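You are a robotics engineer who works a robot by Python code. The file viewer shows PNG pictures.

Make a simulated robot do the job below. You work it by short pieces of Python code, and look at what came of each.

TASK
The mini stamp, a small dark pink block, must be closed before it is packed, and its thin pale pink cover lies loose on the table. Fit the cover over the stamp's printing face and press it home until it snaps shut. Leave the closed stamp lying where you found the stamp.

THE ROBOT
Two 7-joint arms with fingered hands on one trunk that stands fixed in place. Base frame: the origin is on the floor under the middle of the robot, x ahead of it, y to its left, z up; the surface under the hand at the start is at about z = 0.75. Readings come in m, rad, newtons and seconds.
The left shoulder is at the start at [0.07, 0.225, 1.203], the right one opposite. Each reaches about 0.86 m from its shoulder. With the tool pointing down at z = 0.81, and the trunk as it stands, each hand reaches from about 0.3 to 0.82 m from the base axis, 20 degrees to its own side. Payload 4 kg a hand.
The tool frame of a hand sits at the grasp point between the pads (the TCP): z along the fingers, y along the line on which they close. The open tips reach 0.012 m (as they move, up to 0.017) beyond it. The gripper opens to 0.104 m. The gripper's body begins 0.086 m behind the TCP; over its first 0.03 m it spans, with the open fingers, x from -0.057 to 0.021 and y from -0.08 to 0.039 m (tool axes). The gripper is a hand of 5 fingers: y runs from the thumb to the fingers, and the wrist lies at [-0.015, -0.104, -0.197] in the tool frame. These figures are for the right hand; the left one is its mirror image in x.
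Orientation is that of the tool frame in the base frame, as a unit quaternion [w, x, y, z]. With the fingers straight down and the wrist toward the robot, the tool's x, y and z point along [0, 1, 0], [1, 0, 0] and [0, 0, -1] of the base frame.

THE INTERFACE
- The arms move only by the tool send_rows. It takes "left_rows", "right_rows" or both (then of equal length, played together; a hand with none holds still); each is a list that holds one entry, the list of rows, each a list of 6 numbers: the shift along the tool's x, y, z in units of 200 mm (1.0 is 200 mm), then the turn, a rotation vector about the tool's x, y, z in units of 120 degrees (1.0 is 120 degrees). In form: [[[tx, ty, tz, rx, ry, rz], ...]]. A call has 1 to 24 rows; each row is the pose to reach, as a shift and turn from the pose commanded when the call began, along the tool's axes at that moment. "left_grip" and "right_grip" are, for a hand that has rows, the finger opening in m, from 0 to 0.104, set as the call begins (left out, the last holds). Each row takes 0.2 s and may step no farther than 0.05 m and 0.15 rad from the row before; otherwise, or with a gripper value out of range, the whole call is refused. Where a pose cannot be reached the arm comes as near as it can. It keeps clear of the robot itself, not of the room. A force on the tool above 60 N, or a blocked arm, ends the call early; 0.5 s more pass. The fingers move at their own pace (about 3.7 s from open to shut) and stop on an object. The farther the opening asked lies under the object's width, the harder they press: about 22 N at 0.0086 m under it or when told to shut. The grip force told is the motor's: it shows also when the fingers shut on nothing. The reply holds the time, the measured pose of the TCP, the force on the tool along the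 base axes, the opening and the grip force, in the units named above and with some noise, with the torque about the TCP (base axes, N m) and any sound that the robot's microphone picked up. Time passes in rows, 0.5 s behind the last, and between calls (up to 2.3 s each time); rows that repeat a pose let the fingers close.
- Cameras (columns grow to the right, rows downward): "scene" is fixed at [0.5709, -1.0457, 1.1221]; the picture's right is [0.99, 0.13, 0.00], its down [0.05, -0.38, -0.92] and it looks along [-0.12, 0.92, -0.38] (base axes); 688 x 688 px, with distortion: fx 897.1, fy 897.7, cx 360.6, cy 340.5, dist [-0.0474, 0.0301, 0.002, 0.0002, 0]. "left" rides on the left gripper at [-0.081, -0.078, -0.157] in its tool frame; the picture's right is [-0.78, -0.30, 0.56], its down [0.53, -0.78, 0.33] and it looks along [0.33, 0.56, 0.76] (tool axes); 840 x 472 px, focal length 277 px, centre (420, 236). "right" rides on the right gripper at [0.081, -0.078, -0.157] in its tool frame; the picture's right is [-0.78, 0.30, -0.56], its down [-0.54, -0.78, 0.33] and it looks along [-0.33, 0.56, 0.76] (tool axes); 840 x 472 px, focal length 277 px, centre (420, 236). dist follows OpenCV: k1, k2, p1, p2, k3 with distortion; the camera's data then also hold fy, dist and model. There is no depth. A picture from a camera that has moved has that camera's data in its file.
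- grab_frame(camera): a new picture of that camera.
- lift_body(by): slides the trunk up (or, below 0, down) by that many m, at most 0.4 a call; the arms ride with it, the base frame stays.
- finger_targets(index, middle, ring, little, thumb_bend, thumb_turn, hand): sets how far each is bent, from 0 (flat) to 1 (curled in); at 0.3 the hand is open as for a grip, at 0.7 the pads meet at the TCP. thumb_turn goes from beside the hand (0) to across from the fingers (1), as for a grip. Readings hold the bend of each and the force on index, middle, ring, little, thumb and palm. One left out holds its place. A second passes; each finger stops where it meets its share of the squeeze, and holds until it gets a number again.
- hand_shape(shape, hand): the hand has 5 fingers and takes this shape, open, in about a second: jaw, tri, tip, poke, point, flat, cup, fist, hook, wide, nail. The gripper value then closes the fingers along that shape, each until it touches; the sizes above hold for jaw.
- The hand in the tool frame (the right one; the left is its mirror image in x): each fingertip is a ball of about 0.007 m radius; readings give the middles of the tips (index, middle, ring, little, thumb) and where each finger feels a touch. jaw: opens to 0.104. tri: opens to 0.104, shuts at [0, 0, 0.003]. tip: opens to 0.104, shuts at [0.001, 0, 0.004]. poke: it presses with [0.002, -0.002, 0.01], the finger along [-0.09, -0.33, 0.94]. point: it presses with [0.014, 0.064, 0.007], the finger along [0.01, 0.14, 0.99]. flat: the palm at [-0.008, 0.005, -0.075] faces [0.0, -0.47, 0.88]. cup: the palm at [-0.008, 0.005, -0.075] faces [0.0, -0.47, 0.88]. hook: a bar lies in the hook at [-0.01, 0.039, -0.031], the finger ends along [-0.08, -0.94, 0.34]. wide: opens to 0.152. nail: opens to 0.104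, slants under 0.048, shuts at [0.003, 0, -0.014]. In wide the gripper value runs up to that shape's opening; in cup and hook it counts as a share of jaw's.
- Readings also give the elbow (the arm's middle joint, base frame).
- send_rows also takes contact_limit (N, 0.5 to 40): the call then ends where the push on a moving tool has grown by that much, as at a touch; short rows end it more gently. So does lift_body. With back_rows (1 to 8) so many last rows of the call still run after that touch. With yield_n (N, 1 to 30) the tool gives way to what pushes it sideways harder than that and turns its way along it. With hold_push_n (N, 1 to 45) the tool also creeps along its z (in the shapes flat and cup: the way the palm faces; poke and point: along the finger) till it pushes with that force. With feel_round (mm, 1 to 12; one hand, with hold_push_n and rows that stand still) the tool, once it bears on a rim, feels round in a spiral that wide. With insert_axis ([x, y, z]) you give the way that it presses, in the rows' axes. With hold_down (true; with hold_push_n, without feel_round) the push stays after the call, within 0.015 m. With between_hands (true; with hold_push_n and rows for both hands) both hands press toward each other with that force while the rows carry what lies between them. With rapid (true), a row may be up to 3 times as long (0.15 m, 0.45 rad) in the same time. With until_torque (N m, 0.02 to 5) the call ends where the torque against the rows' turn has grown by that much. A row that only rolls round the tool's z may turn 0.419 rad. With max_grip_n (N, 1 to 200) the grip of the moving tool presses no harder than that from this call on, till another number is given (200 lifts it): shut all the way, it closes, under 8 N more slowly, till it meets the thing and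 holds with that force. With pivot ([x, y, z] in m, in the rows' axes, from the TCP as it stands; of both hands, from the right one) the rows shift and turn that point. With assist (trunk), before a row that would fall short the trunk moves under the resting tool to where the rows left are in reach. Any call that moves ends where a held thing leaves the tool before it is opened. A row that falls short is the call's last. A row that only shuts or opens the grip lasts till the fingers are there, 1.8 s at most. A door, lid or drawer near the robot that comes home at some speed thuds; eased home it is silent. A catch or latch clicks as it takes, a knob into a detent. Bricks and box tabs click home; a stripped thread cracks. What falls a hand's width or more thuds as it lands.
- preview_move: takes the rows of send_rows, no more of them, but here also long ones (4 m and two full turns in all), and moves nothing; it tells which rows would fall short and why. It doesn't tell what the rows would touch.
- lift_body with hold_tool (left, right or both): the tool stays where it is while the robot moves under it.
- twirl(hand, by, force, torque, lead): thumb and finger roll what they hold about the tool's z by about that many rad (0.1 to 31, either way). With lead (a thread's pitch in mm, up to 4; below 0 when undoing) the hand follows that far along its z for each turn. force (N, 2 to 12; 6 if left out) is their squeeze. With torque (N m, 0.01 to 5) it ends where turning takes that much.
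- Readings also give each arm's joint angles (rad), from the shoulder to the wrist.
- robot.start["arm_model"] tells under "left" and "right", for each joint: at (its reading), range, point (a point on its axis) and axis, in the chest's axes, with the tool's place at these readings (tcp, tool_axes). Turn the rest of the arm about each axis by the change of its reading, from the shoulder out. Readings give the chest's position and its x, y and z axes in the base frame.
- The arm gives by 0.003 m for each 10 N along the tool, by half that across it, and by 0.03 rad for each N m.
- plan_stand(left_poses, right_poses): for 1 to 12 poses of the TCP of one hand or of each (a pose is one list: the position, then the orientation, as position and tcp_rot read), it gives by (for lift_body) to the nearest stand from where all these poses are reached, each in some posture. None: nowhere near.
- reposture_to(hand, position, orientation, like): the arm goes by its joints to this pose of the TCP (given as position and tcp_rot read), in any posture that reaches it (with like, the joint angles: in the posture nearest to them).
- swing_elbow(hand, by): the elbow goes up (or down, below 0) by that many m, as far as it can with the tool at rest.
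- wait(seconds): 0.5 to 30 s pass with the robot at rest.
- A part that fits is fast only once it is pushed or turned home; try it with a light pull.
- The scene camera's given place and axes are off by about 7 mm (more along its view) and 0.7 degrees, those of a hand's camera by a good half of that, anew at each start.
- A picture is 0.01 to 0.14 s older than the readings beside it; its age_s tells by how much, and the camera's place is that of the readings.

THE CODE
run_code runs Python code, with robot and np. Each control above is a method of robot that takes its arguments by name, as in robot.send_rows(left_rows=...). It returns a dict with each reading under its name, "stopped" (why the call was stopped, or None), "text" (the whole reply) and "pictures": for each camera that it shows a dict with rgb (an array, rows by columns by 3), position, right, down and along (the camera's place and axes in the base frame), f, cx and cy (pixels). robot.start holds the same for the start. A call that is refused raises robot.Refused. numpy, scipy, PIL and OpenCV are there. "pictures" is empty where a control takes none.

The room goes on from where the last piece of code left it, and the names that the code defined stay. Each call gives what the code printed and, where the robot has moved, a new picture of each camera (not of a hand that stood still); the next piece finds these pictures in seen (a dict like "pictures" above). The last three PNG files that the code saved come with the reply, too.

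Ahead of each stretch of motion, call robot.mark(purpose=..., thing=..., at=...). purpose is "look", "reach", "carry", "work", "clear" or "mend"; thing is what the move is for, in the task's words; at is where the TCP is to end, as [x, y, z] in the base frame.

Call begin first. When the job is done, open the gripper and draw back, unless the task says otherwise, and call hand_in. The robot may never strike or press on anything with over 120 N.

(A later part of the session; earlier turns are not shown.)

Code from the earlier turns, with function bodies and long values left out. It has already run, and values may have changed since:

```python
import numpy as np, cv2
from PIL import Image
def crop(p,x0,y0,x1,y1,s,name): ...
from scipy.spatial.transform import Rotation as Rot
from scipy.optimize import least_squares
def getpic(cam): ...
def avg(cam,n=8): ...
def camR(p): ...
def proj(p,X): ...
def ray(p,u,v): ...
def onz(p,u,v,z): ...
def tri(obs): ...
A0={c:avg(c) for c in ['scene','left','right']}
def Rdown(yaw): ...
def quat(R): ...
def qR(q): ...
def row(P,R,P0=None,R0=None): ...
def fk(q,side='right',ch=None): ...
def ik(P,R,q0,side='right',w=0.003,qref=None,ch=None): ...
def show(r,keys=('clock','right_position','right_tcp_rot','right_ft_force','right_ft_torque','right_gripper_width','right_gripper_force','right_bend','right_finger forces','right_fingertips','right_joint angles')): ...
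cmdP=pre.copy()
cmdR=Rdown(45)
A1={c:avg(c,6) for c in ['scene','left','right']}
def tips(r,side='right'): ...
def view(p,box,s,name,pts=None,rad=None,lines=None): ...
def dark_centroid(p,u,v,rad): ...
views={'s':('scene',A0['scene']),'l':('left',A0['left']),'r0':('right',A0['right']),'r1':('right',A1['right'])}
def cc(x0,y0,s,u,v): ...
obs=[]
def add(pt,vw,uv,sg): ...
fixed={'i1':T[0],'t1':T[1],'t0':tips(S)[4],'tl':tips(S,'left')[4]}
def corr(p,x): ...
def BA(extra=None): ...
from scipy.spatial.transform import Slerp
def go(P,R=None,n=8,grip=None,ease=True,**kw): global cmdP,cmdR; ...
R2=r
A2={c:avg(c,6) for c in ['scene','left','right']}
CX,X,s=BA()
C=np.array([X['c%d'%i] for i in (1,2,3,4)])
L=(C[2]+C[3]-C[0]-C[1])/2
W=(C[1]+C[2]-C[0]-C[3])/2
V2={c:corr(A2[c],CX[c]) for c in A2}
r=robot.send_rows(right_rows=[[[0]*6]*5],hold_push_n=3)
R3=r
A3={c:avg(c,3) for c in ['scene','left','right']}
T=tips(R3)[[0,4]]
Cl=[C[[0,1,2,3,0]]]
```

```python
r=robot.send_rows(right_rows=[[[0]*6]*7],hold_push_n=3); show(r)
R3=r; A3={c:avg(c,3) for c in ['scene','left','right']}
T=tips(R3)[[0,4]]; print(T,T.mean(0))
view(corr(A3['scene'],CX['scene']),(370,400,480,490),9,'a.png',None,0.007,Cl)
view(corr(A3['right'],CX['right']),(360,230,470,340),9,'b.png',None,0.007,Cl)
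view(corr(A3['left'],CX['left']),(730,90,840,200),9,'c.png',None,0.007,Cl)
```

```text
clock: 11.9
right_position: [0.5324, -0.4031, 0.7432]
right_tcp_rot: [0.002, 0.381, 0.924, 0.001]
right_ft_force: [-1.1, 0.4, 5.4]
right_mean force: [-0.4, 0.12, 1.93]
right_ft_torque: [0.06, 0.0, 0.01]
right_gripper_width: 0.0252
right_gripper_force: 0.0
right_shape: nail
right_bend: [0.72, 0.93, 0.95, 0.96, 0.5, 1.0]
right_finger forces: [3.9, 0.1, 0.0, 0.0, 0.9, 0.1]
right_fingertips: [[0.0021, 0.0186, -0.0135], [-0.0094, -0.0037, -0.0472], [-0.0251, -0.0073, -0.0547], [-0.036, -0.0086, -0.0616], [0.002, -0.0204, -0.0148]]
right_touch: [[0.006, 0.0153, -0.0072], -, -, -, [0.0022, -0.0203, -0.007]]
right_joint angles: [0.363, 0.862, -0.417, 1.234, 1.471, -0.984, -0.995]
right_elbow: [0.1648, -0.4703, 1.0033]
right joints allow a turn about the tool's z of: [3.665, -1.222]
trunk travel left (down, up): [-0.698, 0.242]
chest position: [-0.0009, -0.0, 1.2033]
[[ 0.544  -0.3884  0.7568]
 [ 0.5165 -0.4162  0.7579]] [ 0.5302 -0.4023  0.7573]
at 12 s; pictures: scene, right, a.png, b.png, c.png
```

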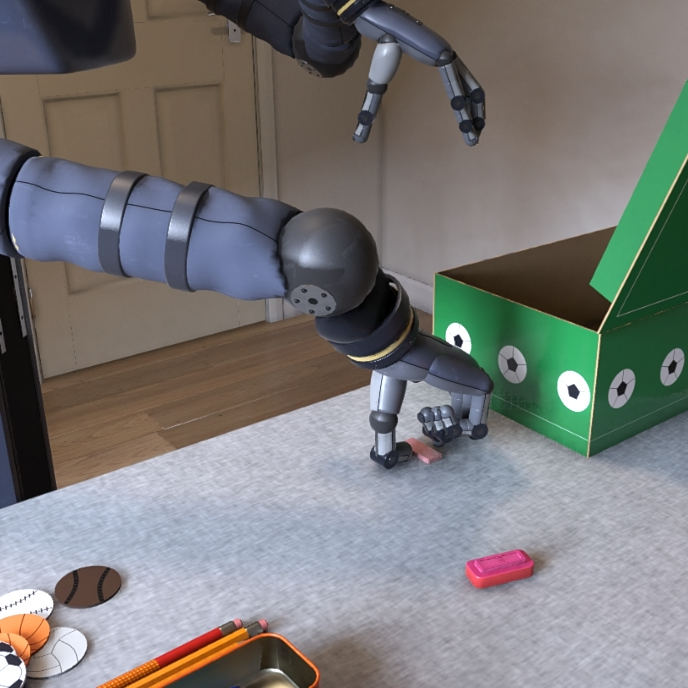

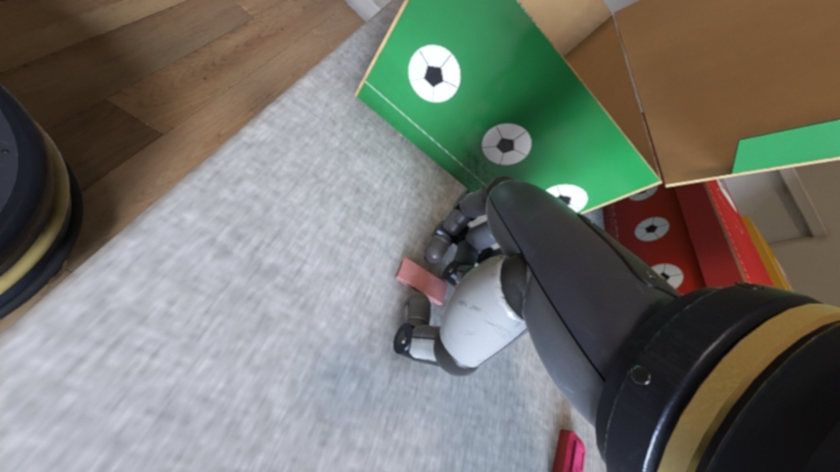

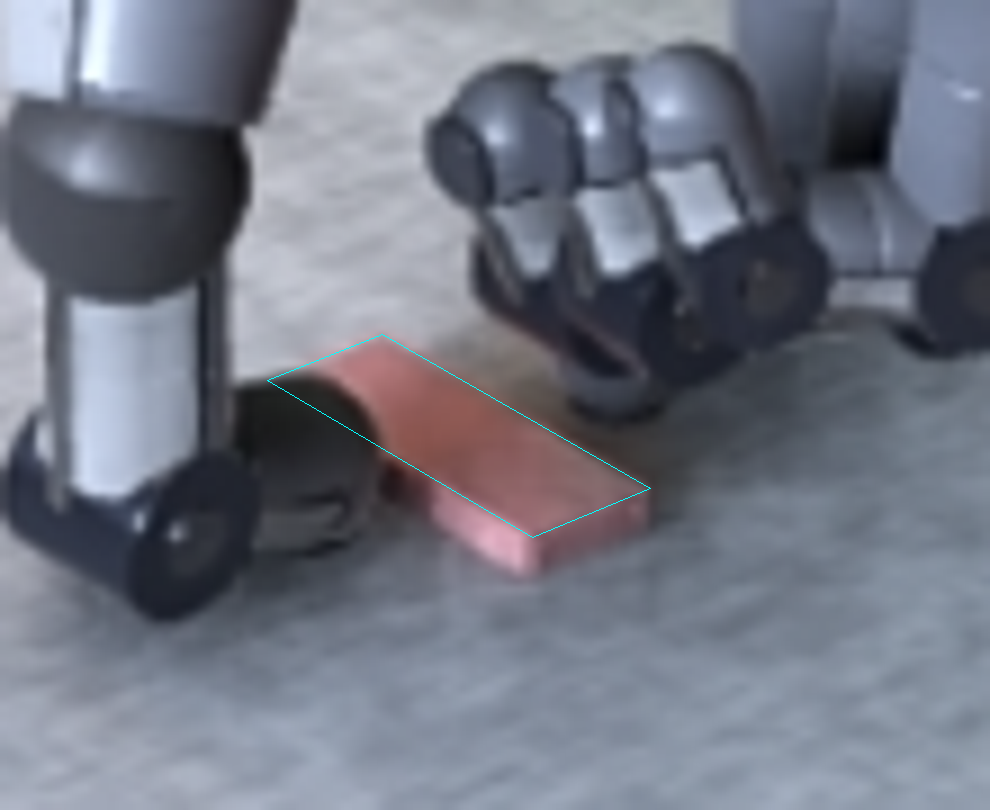

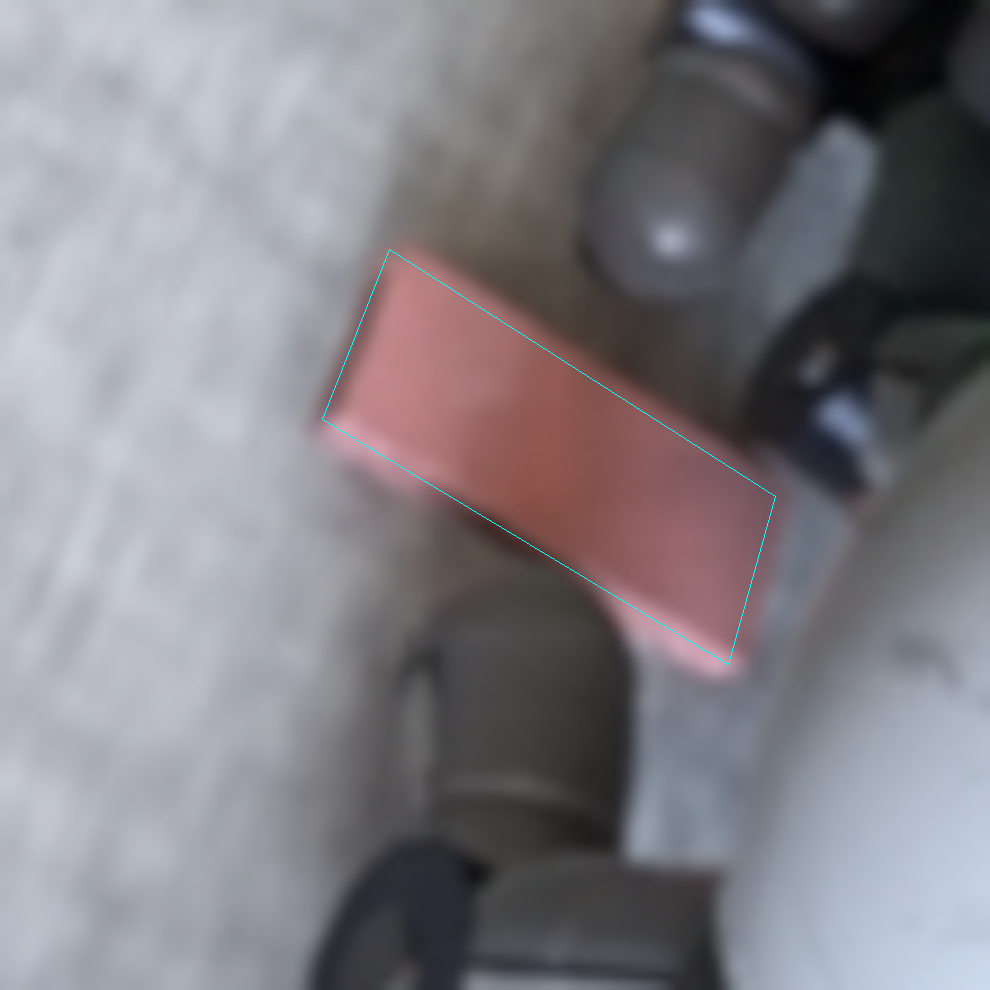

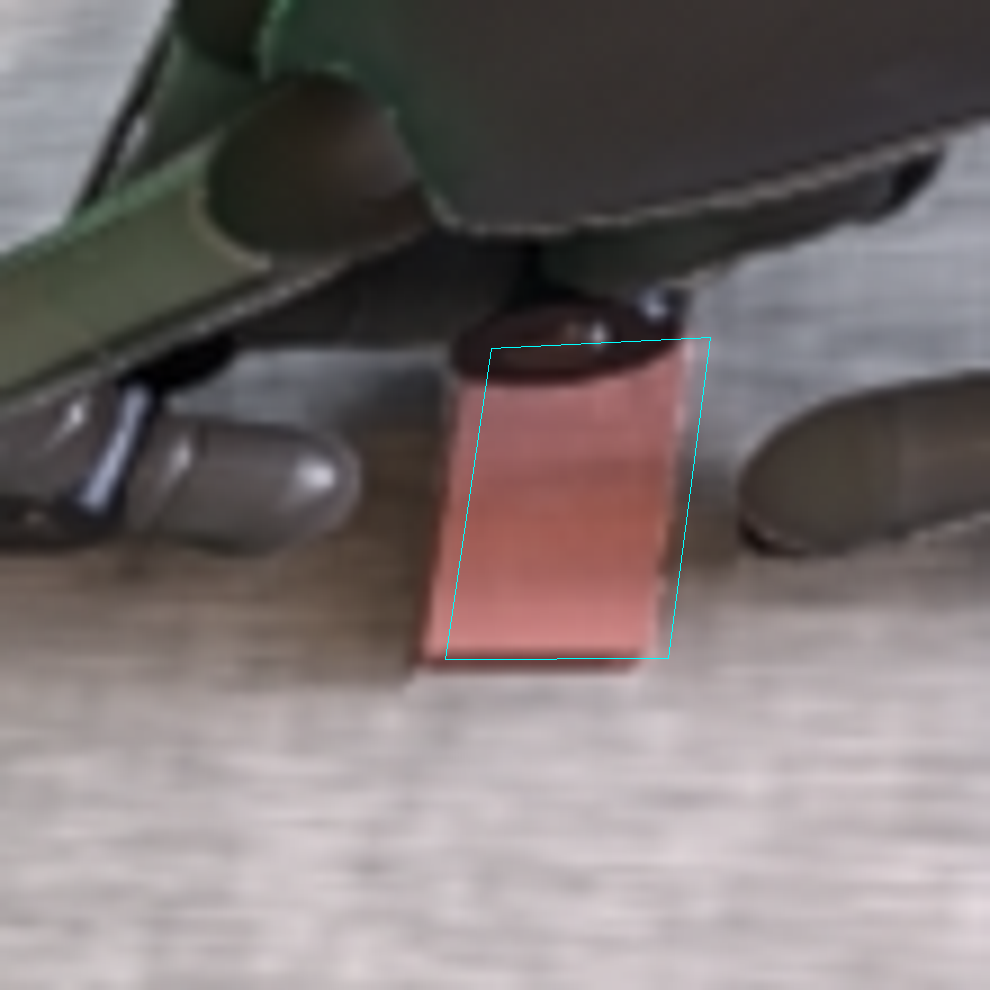

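```python
r=robot.send_rows(right_rows=[[[0]*6]*5],right_grip=0.0,max_grip_n=5,hold_push_n=3); show(r)
R4=r; A4={c:avg(c,3) for c in ['scene','left','right']}
view(corr(A4['scene'],CX['scene']),(370,400,480,490),9,'a.png',None,0.007,Cl)
view(corr(A4['right'],CX['right']),(360,230,470,340),9,'b.png')
view(corr(A4['left'],CX['left']),(730,90,840,200),9,'c.png')
```

```text
clock: 14.1
right_position: [0.5322, -0.4015, 0.7436]
right_tcp_rot: [0.002, 0.383, 0.924, 0.0]
right_ft_force: [-0.8, 0.3, 3.4]
right_mean force: [-0.05, -0.08, 3.59]
right_ft_torque: [0.04, -0.01, -0.02]
right_gripper_width: 0.0104
right_gripper_force: 4.9
right_shape: nail
right_bend: [0.74, 0.99, 1.0, 1.0, 0.5, 1.0]
right_finger forces: [6.6, 0.0, 0.1, 0.0, 5.9, 0.1]
right_fingertips: [[0.003, 0.0108, -0.0148], [-0.0087, -0.0025, -0.0558], [-0.0246, -0.0057, -0.063], [-0.0354, -0.0066, -0.0692], [0.0019, -0.0132, -0.0146]]
right_touch: [[0.0014, 0.0066, -0.0087], -, -, -, [0.0013, -0.0091, -0.0084]]
right_joint angles: [0.363, 0.864, -0.417, 1.237, 1.47, -0.986, -0.991]
right_elbow: [0.1651, -0.4706, 1.0025]
right joints allow a turn about the tool's z of: [3.84, -1.222]
trunk travel left (down, up): [-0.698, 0.242]
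chest position: [-0.0007, -0.0, 1.2032]
at 14 s; pictures: scene, right, a.png, b.png, c.png
```

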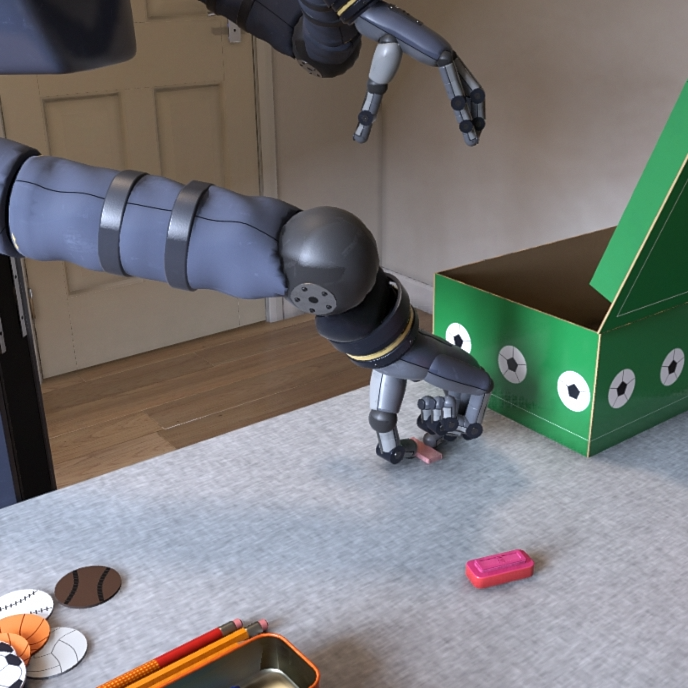

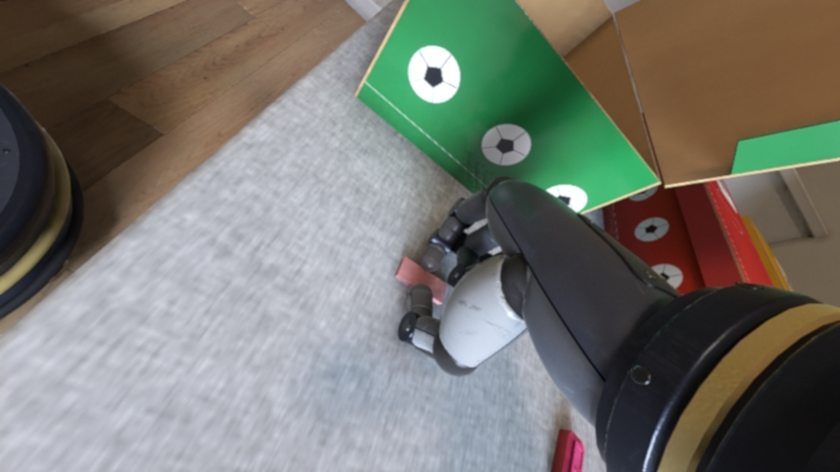

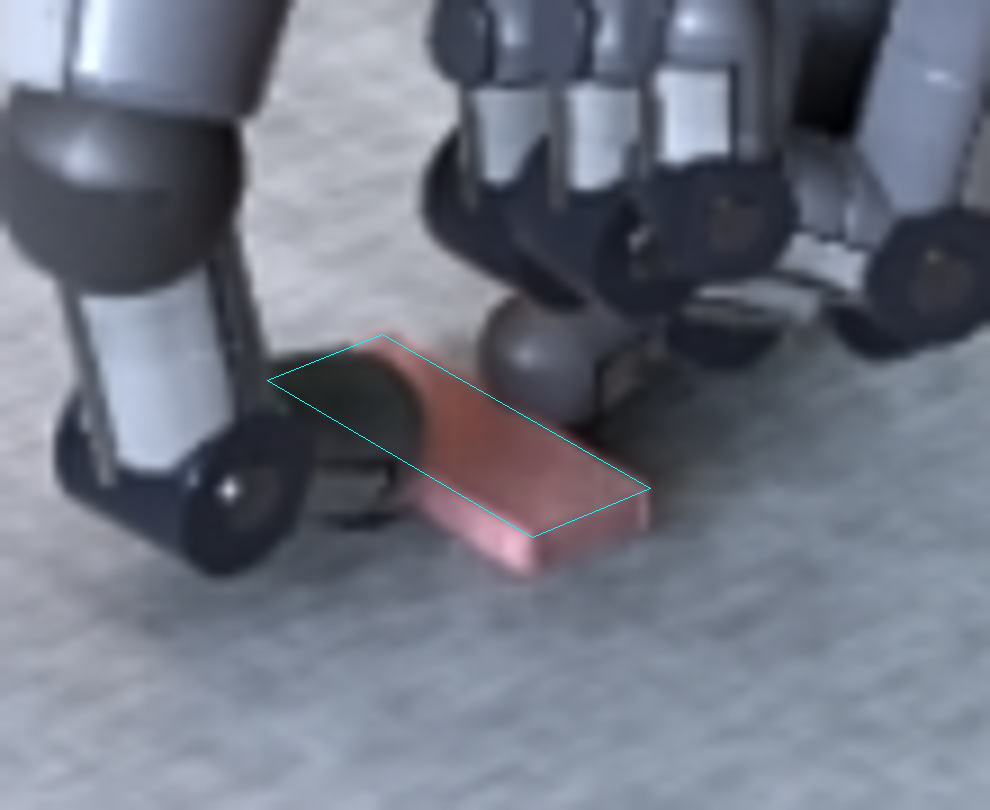

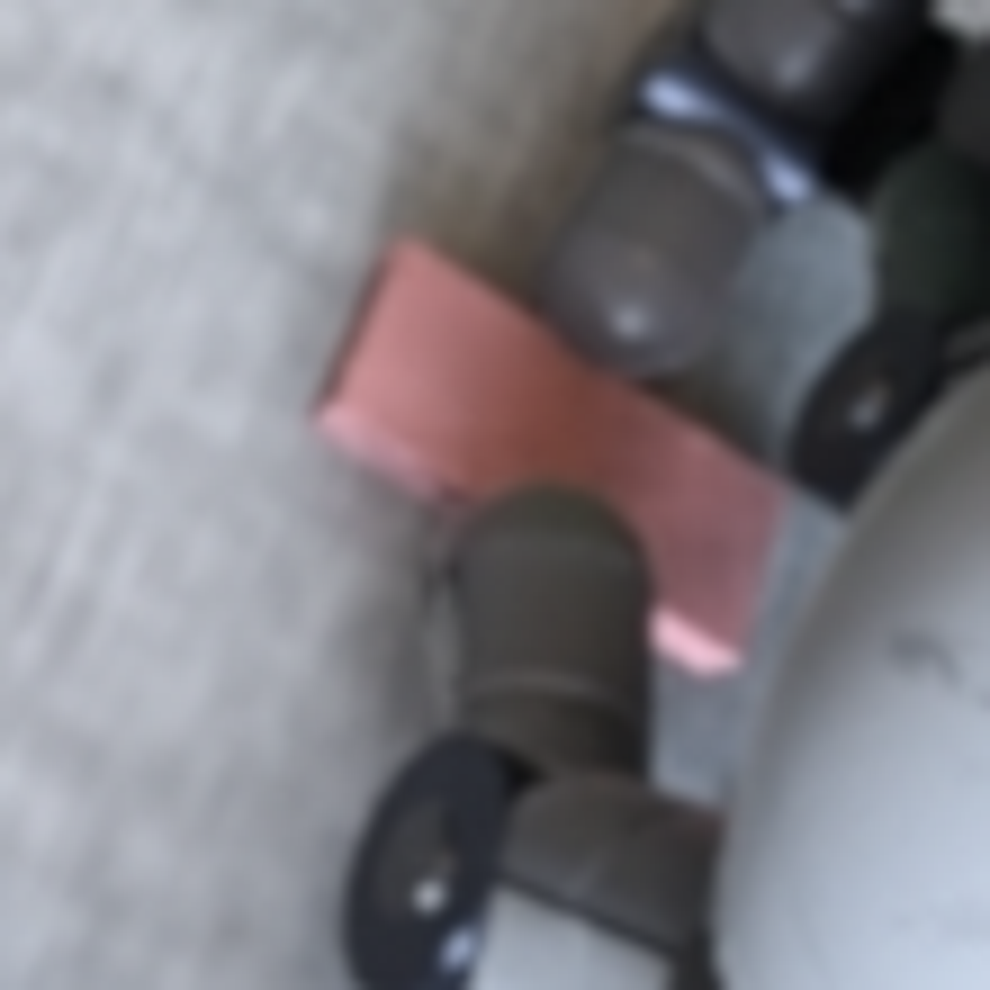

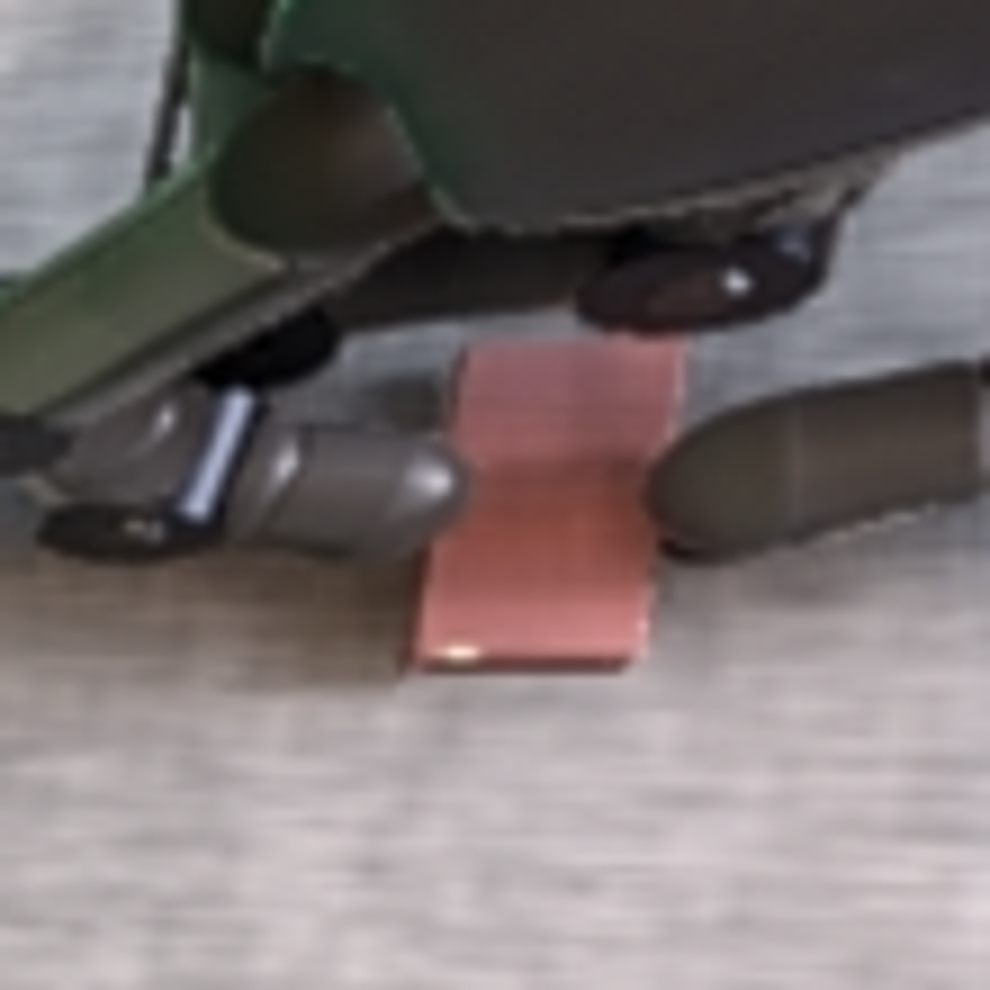

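```python
from scipy.spatial import ConvexHull
from scipy.special import erf
ZT=0.7503
def rrect(L,W,rc,n=6):
    pts=[]
    for (sx,sy,a0) in [(1,1,0),(-1,1,90),(-1,-1,180),(1,-1,270)]:
        for a in np.radians(a0+np.linspace(0,90,n)): pts.append([sx*(L/2-rc)+rc*np.cos(a),sy*(W/2-rc)+rc*np.sin(a),0])
    return np.array(pts)
def rect(L,W): return np.array([[L/2,W/2,0],[-L/2,W/2,0],[-L/2,-W/2,0],[L/2,-W/2,0]])
def Rz(d): return Rot.from_euler('z',d,degrees=True).as_matrix()
def cover_mask(uv,G,sig):
    h=ConvexHull(uv); d=G@h.equations[:,:2].T+h.equations[:,2]
    if len(h.equations)<=6: return np.prod(0.5*(1-erf(d/sig/2**.5)),-1)
    return 0.5*(1-erf(d.max(-1)/sig/2**.5))
def grid(box):
    x0,y0,x1,y1=box; yy,xx=np.mgrid[y0:y1,x0:x1]; return np.dstack([xx,yy]).astype(float)
SC=corr(A0['scene'],CX['scene'])
box=(458,540,544,596); G=grid(box); I=SC['rgb'][box[1]:box[3],box[0]:box[2]]
def stamp_geo(x):
    cx,cy,yaw,L,W,H,rc=x[:7]; b=rrect(L/1e3,W/1e3,rc/1e3)@Rz(yaw).T+[cx/1e3,cy/1e3,ZT]; return b,b+[0,0,H/1e3]
gx=(G[...,0]-500)/40; gy=(G[...,1]-568)/28
poly=lambda n:[gx**i*gy**j for i in range(n+1) for j in range(n+1-i)]
def fst(x,ret=False):
    b,t=stamp_geo(x); m=cover_mask(proj(SC,np.r_[b,t]),G,x[7]); mt=cover_mask(proj(SC,t),G,x[7]); sh=cover_mask(proj(SC,b),G,4)
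    B=np.dstack([(1-m)*q for q in poly(4)]+[(1-m)*sh*q for q in poly(2)]+[mt*q for q in poly(2)]+[(m-mt)*gx**k for k in range(5)]).reshape(-1,15+6+6+5)
    c=np.linalg.lstsq(B,I.reshape(-1,3),rcond=None)[0]
    if ret: return (B@c).reshape(I.shape)
    return (B@c-I.reshape(-1,3)).ravel()
s=least_squares(fst,[593,-556.5,28,42,19,9,4,0.8],diff_step=1e-5); XS=s.x; print(XS,np.std(s.fun))
b,t=stamp_geo(XS)
view(SC,box,12,'a.png',lines=[np.r_[b,b[:1]],np.r_[t,t[:1]]])
g=SC['rgb'][box[1]:box[3],box[0]:box[2]]@[.299,.587,.114]
Image.fromarray(np.clip((g-70)*3,0,255).astype(np.uint8)).resize((86*12,56*12),Image.LANCZOS).save('b.png')
view(corr(A2['right'],CX['right']),(500,410,570,472),12,'c.png',lines=[np.r_[b,b[:1]],np.r_[t,t[:1]]])
```

```text
[ 593.4028 -554.868    26.2037   42.7048   20.86      6.0106    4.5009
    1.6926] 10.345197755444085
at 14 s; pictures: a.png, b.png, c.png
```

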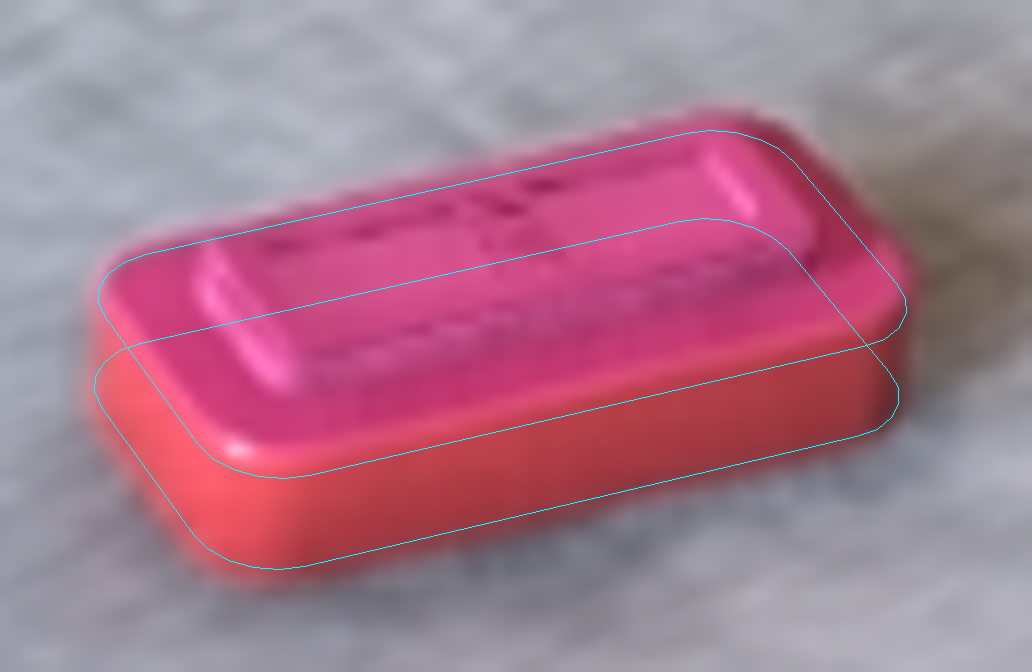

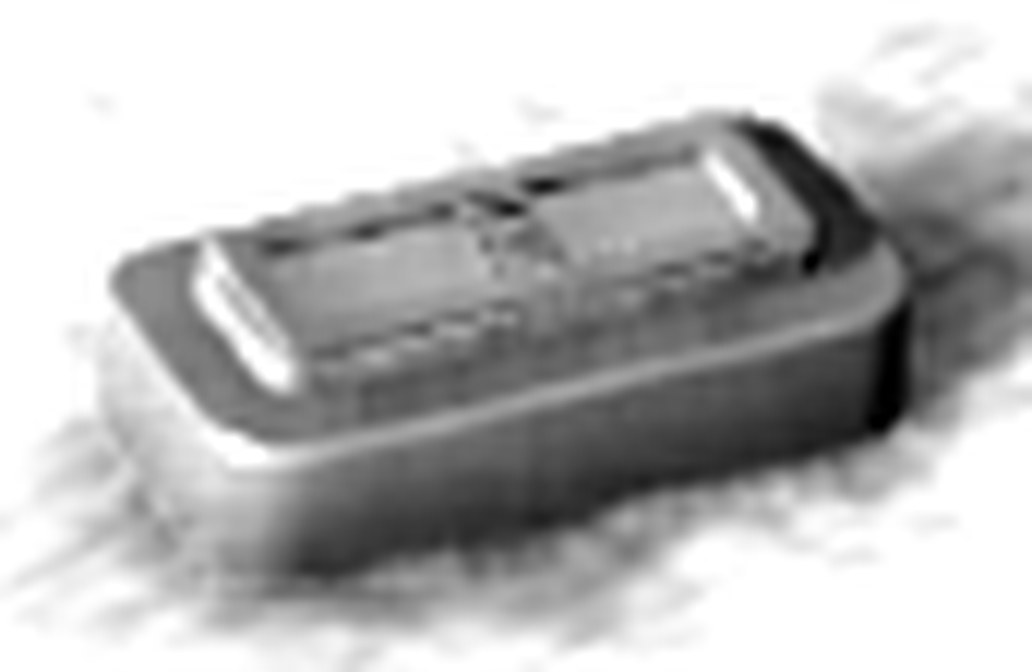

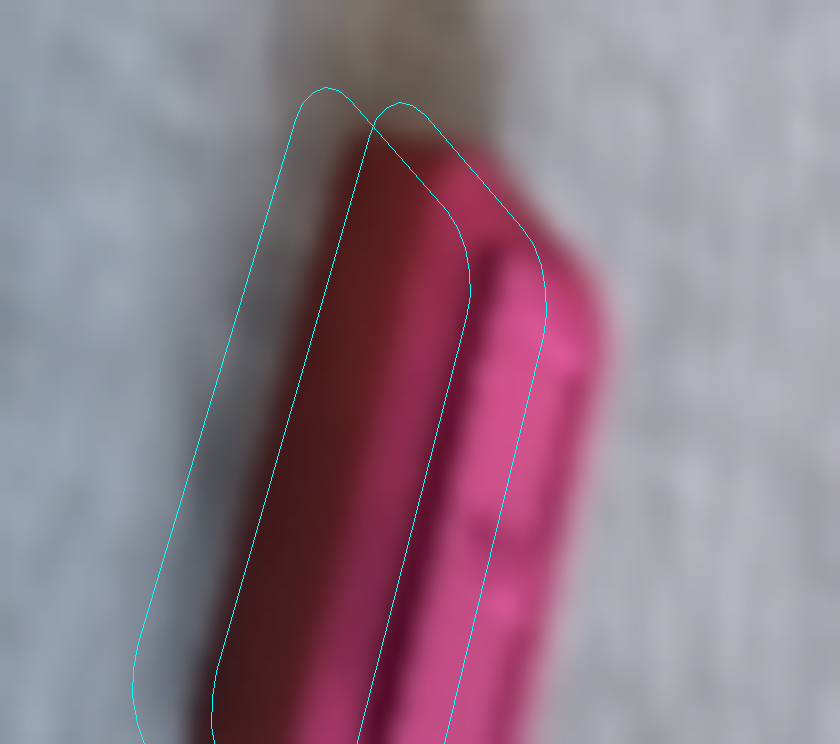

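```python
def ycc(I): return np.dstack([I@[.299,.587,.114],I@[-.169,-.331,.5],I@[.5,-.419,-.081]])
Y=ycc(I)
def face_geo(x):
    b=rect(x[7]/1e3,x[8]/1e3)@Rz(x[2]).T+[x[0]/1e3,x[1]/1e3,ZT+x[5]/1e3]; return b,b+[0,0,x[9]/1e3]
def sd(uv,pts):
    h=ConvexHull(uv); return (np.array(pts)@h.equations[:,:2].T+h.equations[:,2]).max(-1)
E=lambda L:[cc(458,540,12,*a) for a in L]
top=E([(330,447),(590,386),(850,322),(115,295),(198,418),(160,247),(450,173),(700,115),(805,145),(890,243),(260,455),(118,265),(755,117),(905,280)])
bot=E([(330,580),(600,513),(850,447),(100,400),(190,545),(270,586),(895,420)])
fb=E([(192,290),(270,392),(300,396),(560,333),(810,272)])
ft=E([(212,240),(300,358),(560,298),(810,238),(730,133),(450,183),(775,180)])
def f2(x):
    b,t=stamp_geo(x); b2,t2=face_geo(x)
    return np.r_[sd(proj(SC,t),top),sd(proj(SC,b),bot)*.7,sd(proj(SC,b2),fb)*.5,sd(proj(SC,t2),ft)*.5]
s=least_squares(f2,[593,-556.5,28,43,19,9,4,33,11,2.5]); XS=s.x; print(XS,np.round(s.fun,2))
def stamp_lines(x):
    return [np.r_[a,a[:1]] for a in stamp_geo(x)+face_geo(x)]
view(SC,box,12,'a.png',lines=stamp_lines(XS))
view(corr(A1['right'],CX['right']),(435,400,505,470),12,'b.png',lines=stamp_lines(XS))
view(corr(A2['right'],CX['right']),(500,410,570,472),12,'c.png',lines=stamp_lines(XS))
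```

```text
[ 593.5593 -556.6678   27.2942   42.6747   19.7238    8.6902    4.4689
   32.9817   10.9485    2.694 ] [-0.14  0.09  0.09 -0.43  0.14 -0.34  0.07  0.03  0.19  0.09  0.18 -0.15
  0.14 -0.21  0.09  0.12 -0.08  0.33  0.01 -0.02  0.06  0.12  0.18 -0.15
 -0.14 -0.14  0.16 -0.06  0.07  0.09 -0.22  0.18 -0.1 ]
at 14 s; pictures: a.png, b.png, c.png
```

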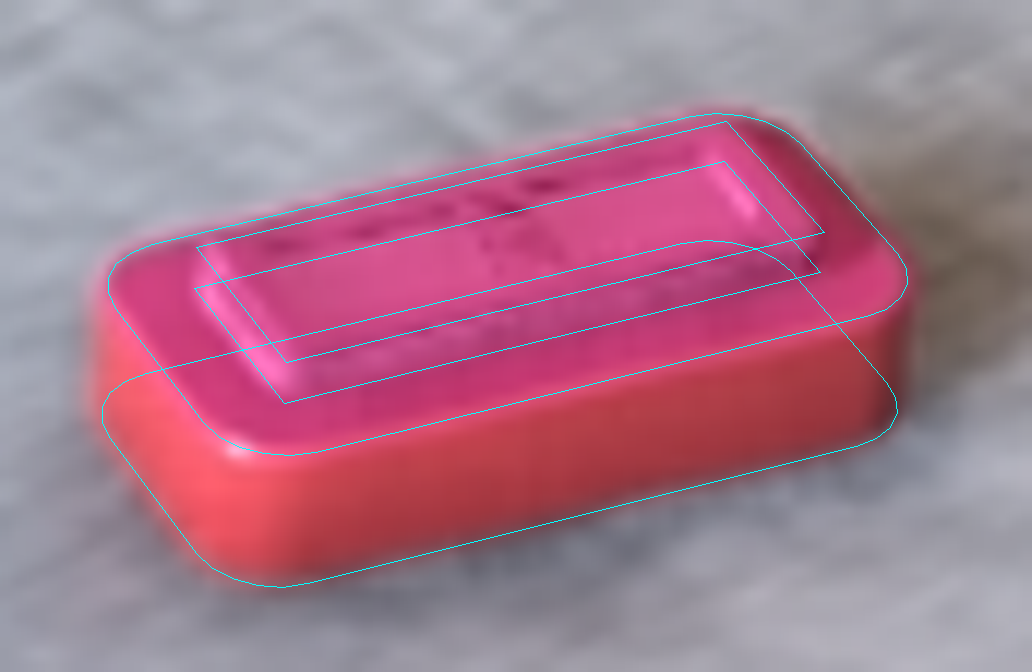

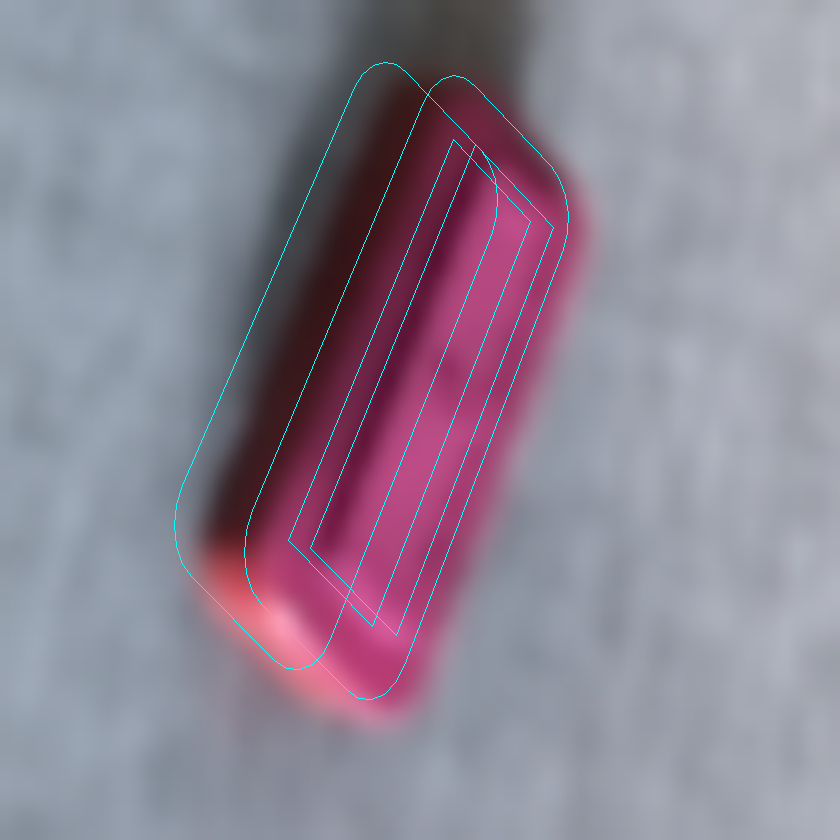

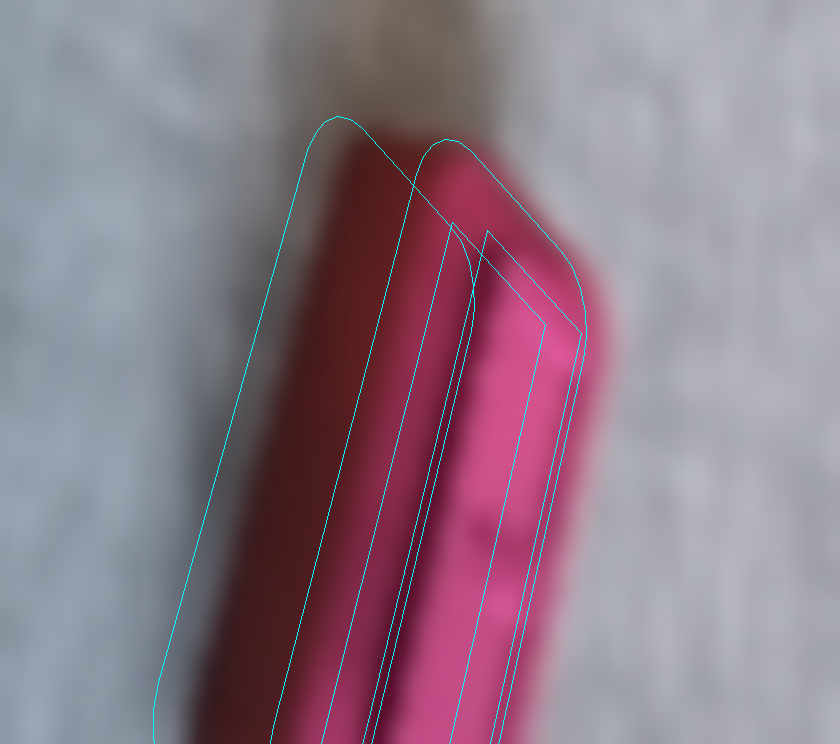

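```python
cmdP=np.array([0.5322,-0.4025,0.7427]); cmdR=Rdown(45)
Rt=Rdown(-62.7); tgt=np.array([0.5937,-0.5572,0.770])-Rt@[0.002,-0.001,0]
rows=[row(cmdP+[0,0,0.008*k],cmdR) for k in range(1,5)]
p1=cmdP+[0,0,0.032]; n=19
for k in range(1,n+1):
    u=k/n; s_=0.3*u+0.7*(3*u*u-2*u**3)
    p=p1+(tgt-p1)*s_; p[2]+=0.02*np.sin(np.pi*u)
    rows.append(row(p,Rdown(45-107.7*s_)))
pv=robot.preview_move(right_rows=[rows]); print(pv['text'])
if 'fall short' not in pv['text']:
    robot.mark(purpose='carry',thing='pale pink cover',at=[float(tgt[0]),float(tgt[1]),0.754])
    r=robot.send_rows(right_rows=[rows]); show(r); cmdP,cmdR=tgt,Rt
    R5=r; A5={c:avg(c,8) for c in ['scene','right']}
    view(corr(A5['scene'],CX['scene']),(450,510,550,600),10,'a.png')
    view(corr(A5['right'],CX['right']),(360,230,470,340),9,'b.png',lines=stamp_lines(XS))
```

```text
every row is in reach
right fingertips at the last pose, as now bent (base frame): [[0.6, -0.568, 0.783], [0.583, -0.561, 0.825], [0.568, -0.565, 0.832], [0.558, -0.57, 0.838], [0.588, -0.546, 0.784]]
clock: 19.1
right_position: [0.5934, -0.5598, 0.7689]
right_tcp_rot: [0.003, 0.972, 0.237, 0.0]
right_ft_force: [0.0, -0.3, 1.2]
right_ft_torque: [0.0, 0.01, -0.03]
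right_gripper_width: 0.0103
right_gripper_force: 4.7
right_shape: nail
right_bend: [0.74, 0.99, 1.0, 1.0, 0.5, 1.0]
right_finger forces: [5.3, 0.0, 0.0, 0.0, 4.9, 0.1]
right_fingertips: [[0.0032, 0.0124, -0.0139], [-0.0089, -0.0036, -0.0568], [-0.0254, -0.0052, -0.0641], [-0.0354, -0.0066, -0.0692], [0.0019, -0.0132, -0.0146]]
right_touch: [[-0.0005, 0.0066, -0.007], -, -, -, [-0.002, -0.0087, -0.0084]]
right_joint angles: [0.546, 0.656, -0.265, 1.051, 0.131, -1.203, 1.084]
right_elbow: [0.223, -0.4214, 0.9861]
right joints allow a turn about the tool's z of: [0.698, -1.571]
trunk travel left (down, up): [-0.698, 0.242]
chest position: [-0.0003, -0.0005, 1.2024]
at 19 s; pictures: scene, right, a.png, b.png
```

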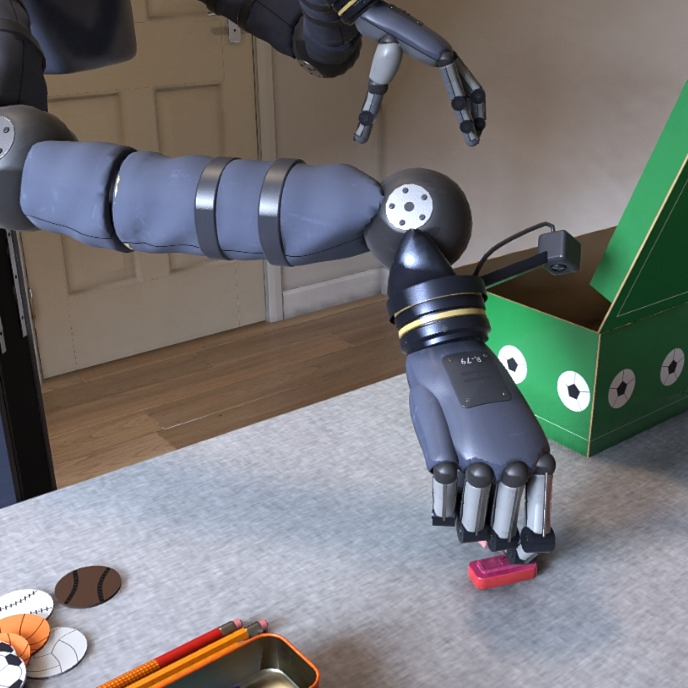

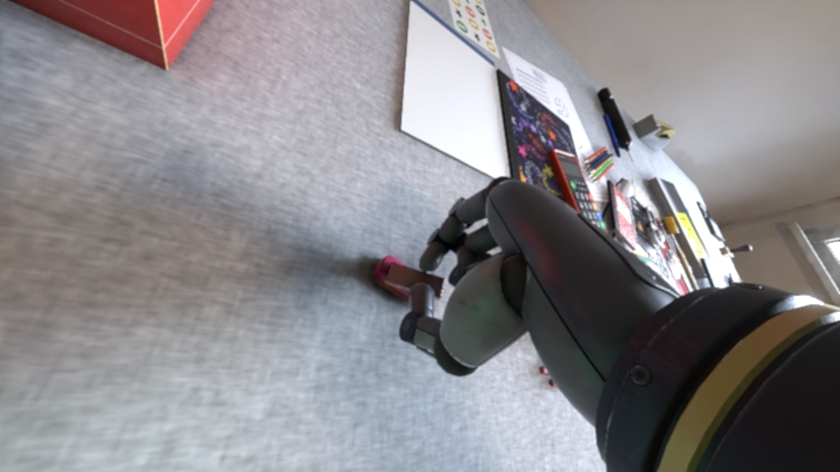

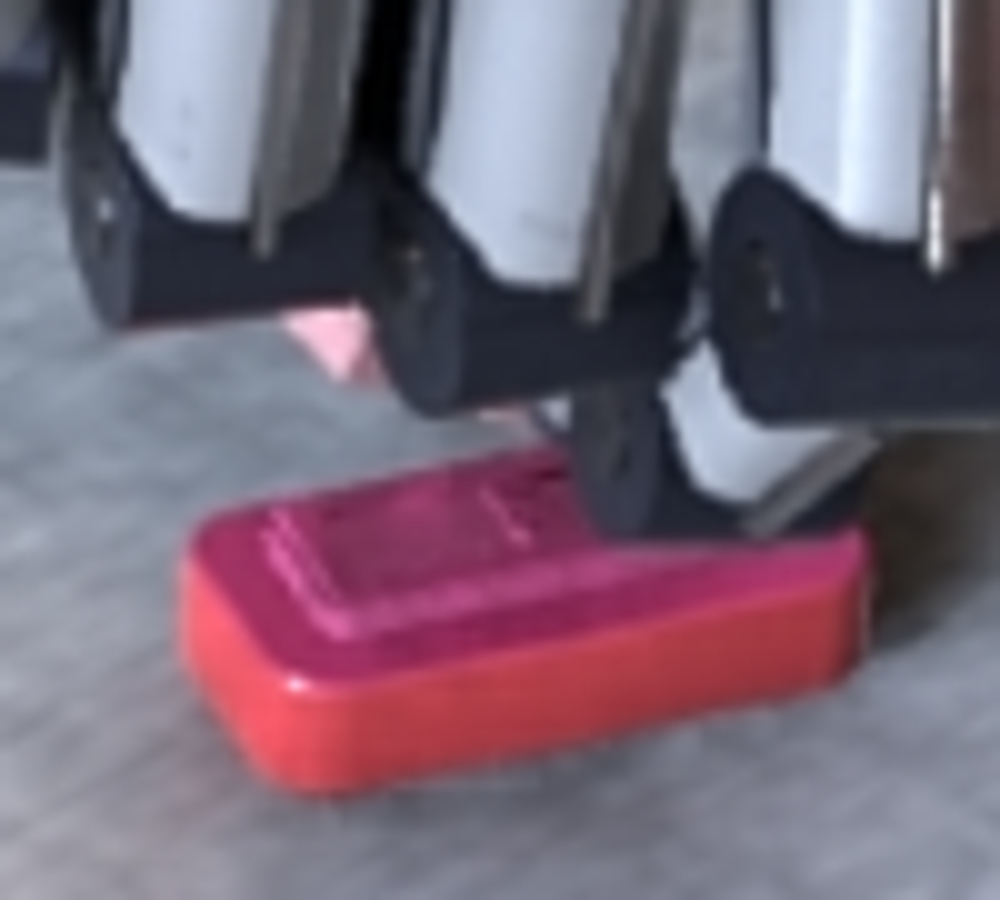

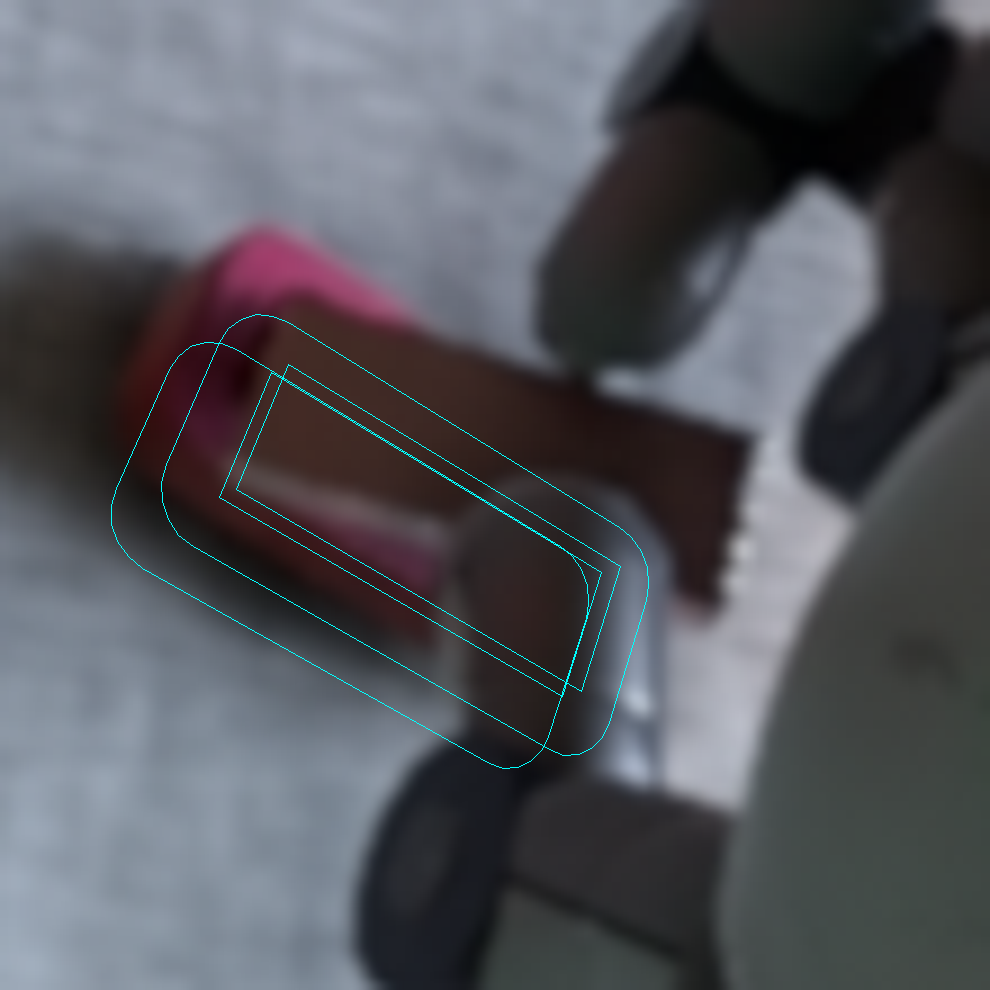

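```python
A5={c:avg(c,16) for c in ['scene','right','left']}
def bright(p,g=0.6,k=1.0):
    q=dict(p); q['rgb']=255*np.clip(k*p['rgb']/255,0,1)**g; return q
view(bright(A5['right'],0.7,1.8),(365,245,455,315),12,'a.png')
view(bright(A5['scene'],0.7,1.2),(458,525,548,596),12,'b.png')
view(A5['left'],(600,0,840,240),3,'c.png')
```

```text
at 19 s; pictures: a.png, b.png, c.png
```

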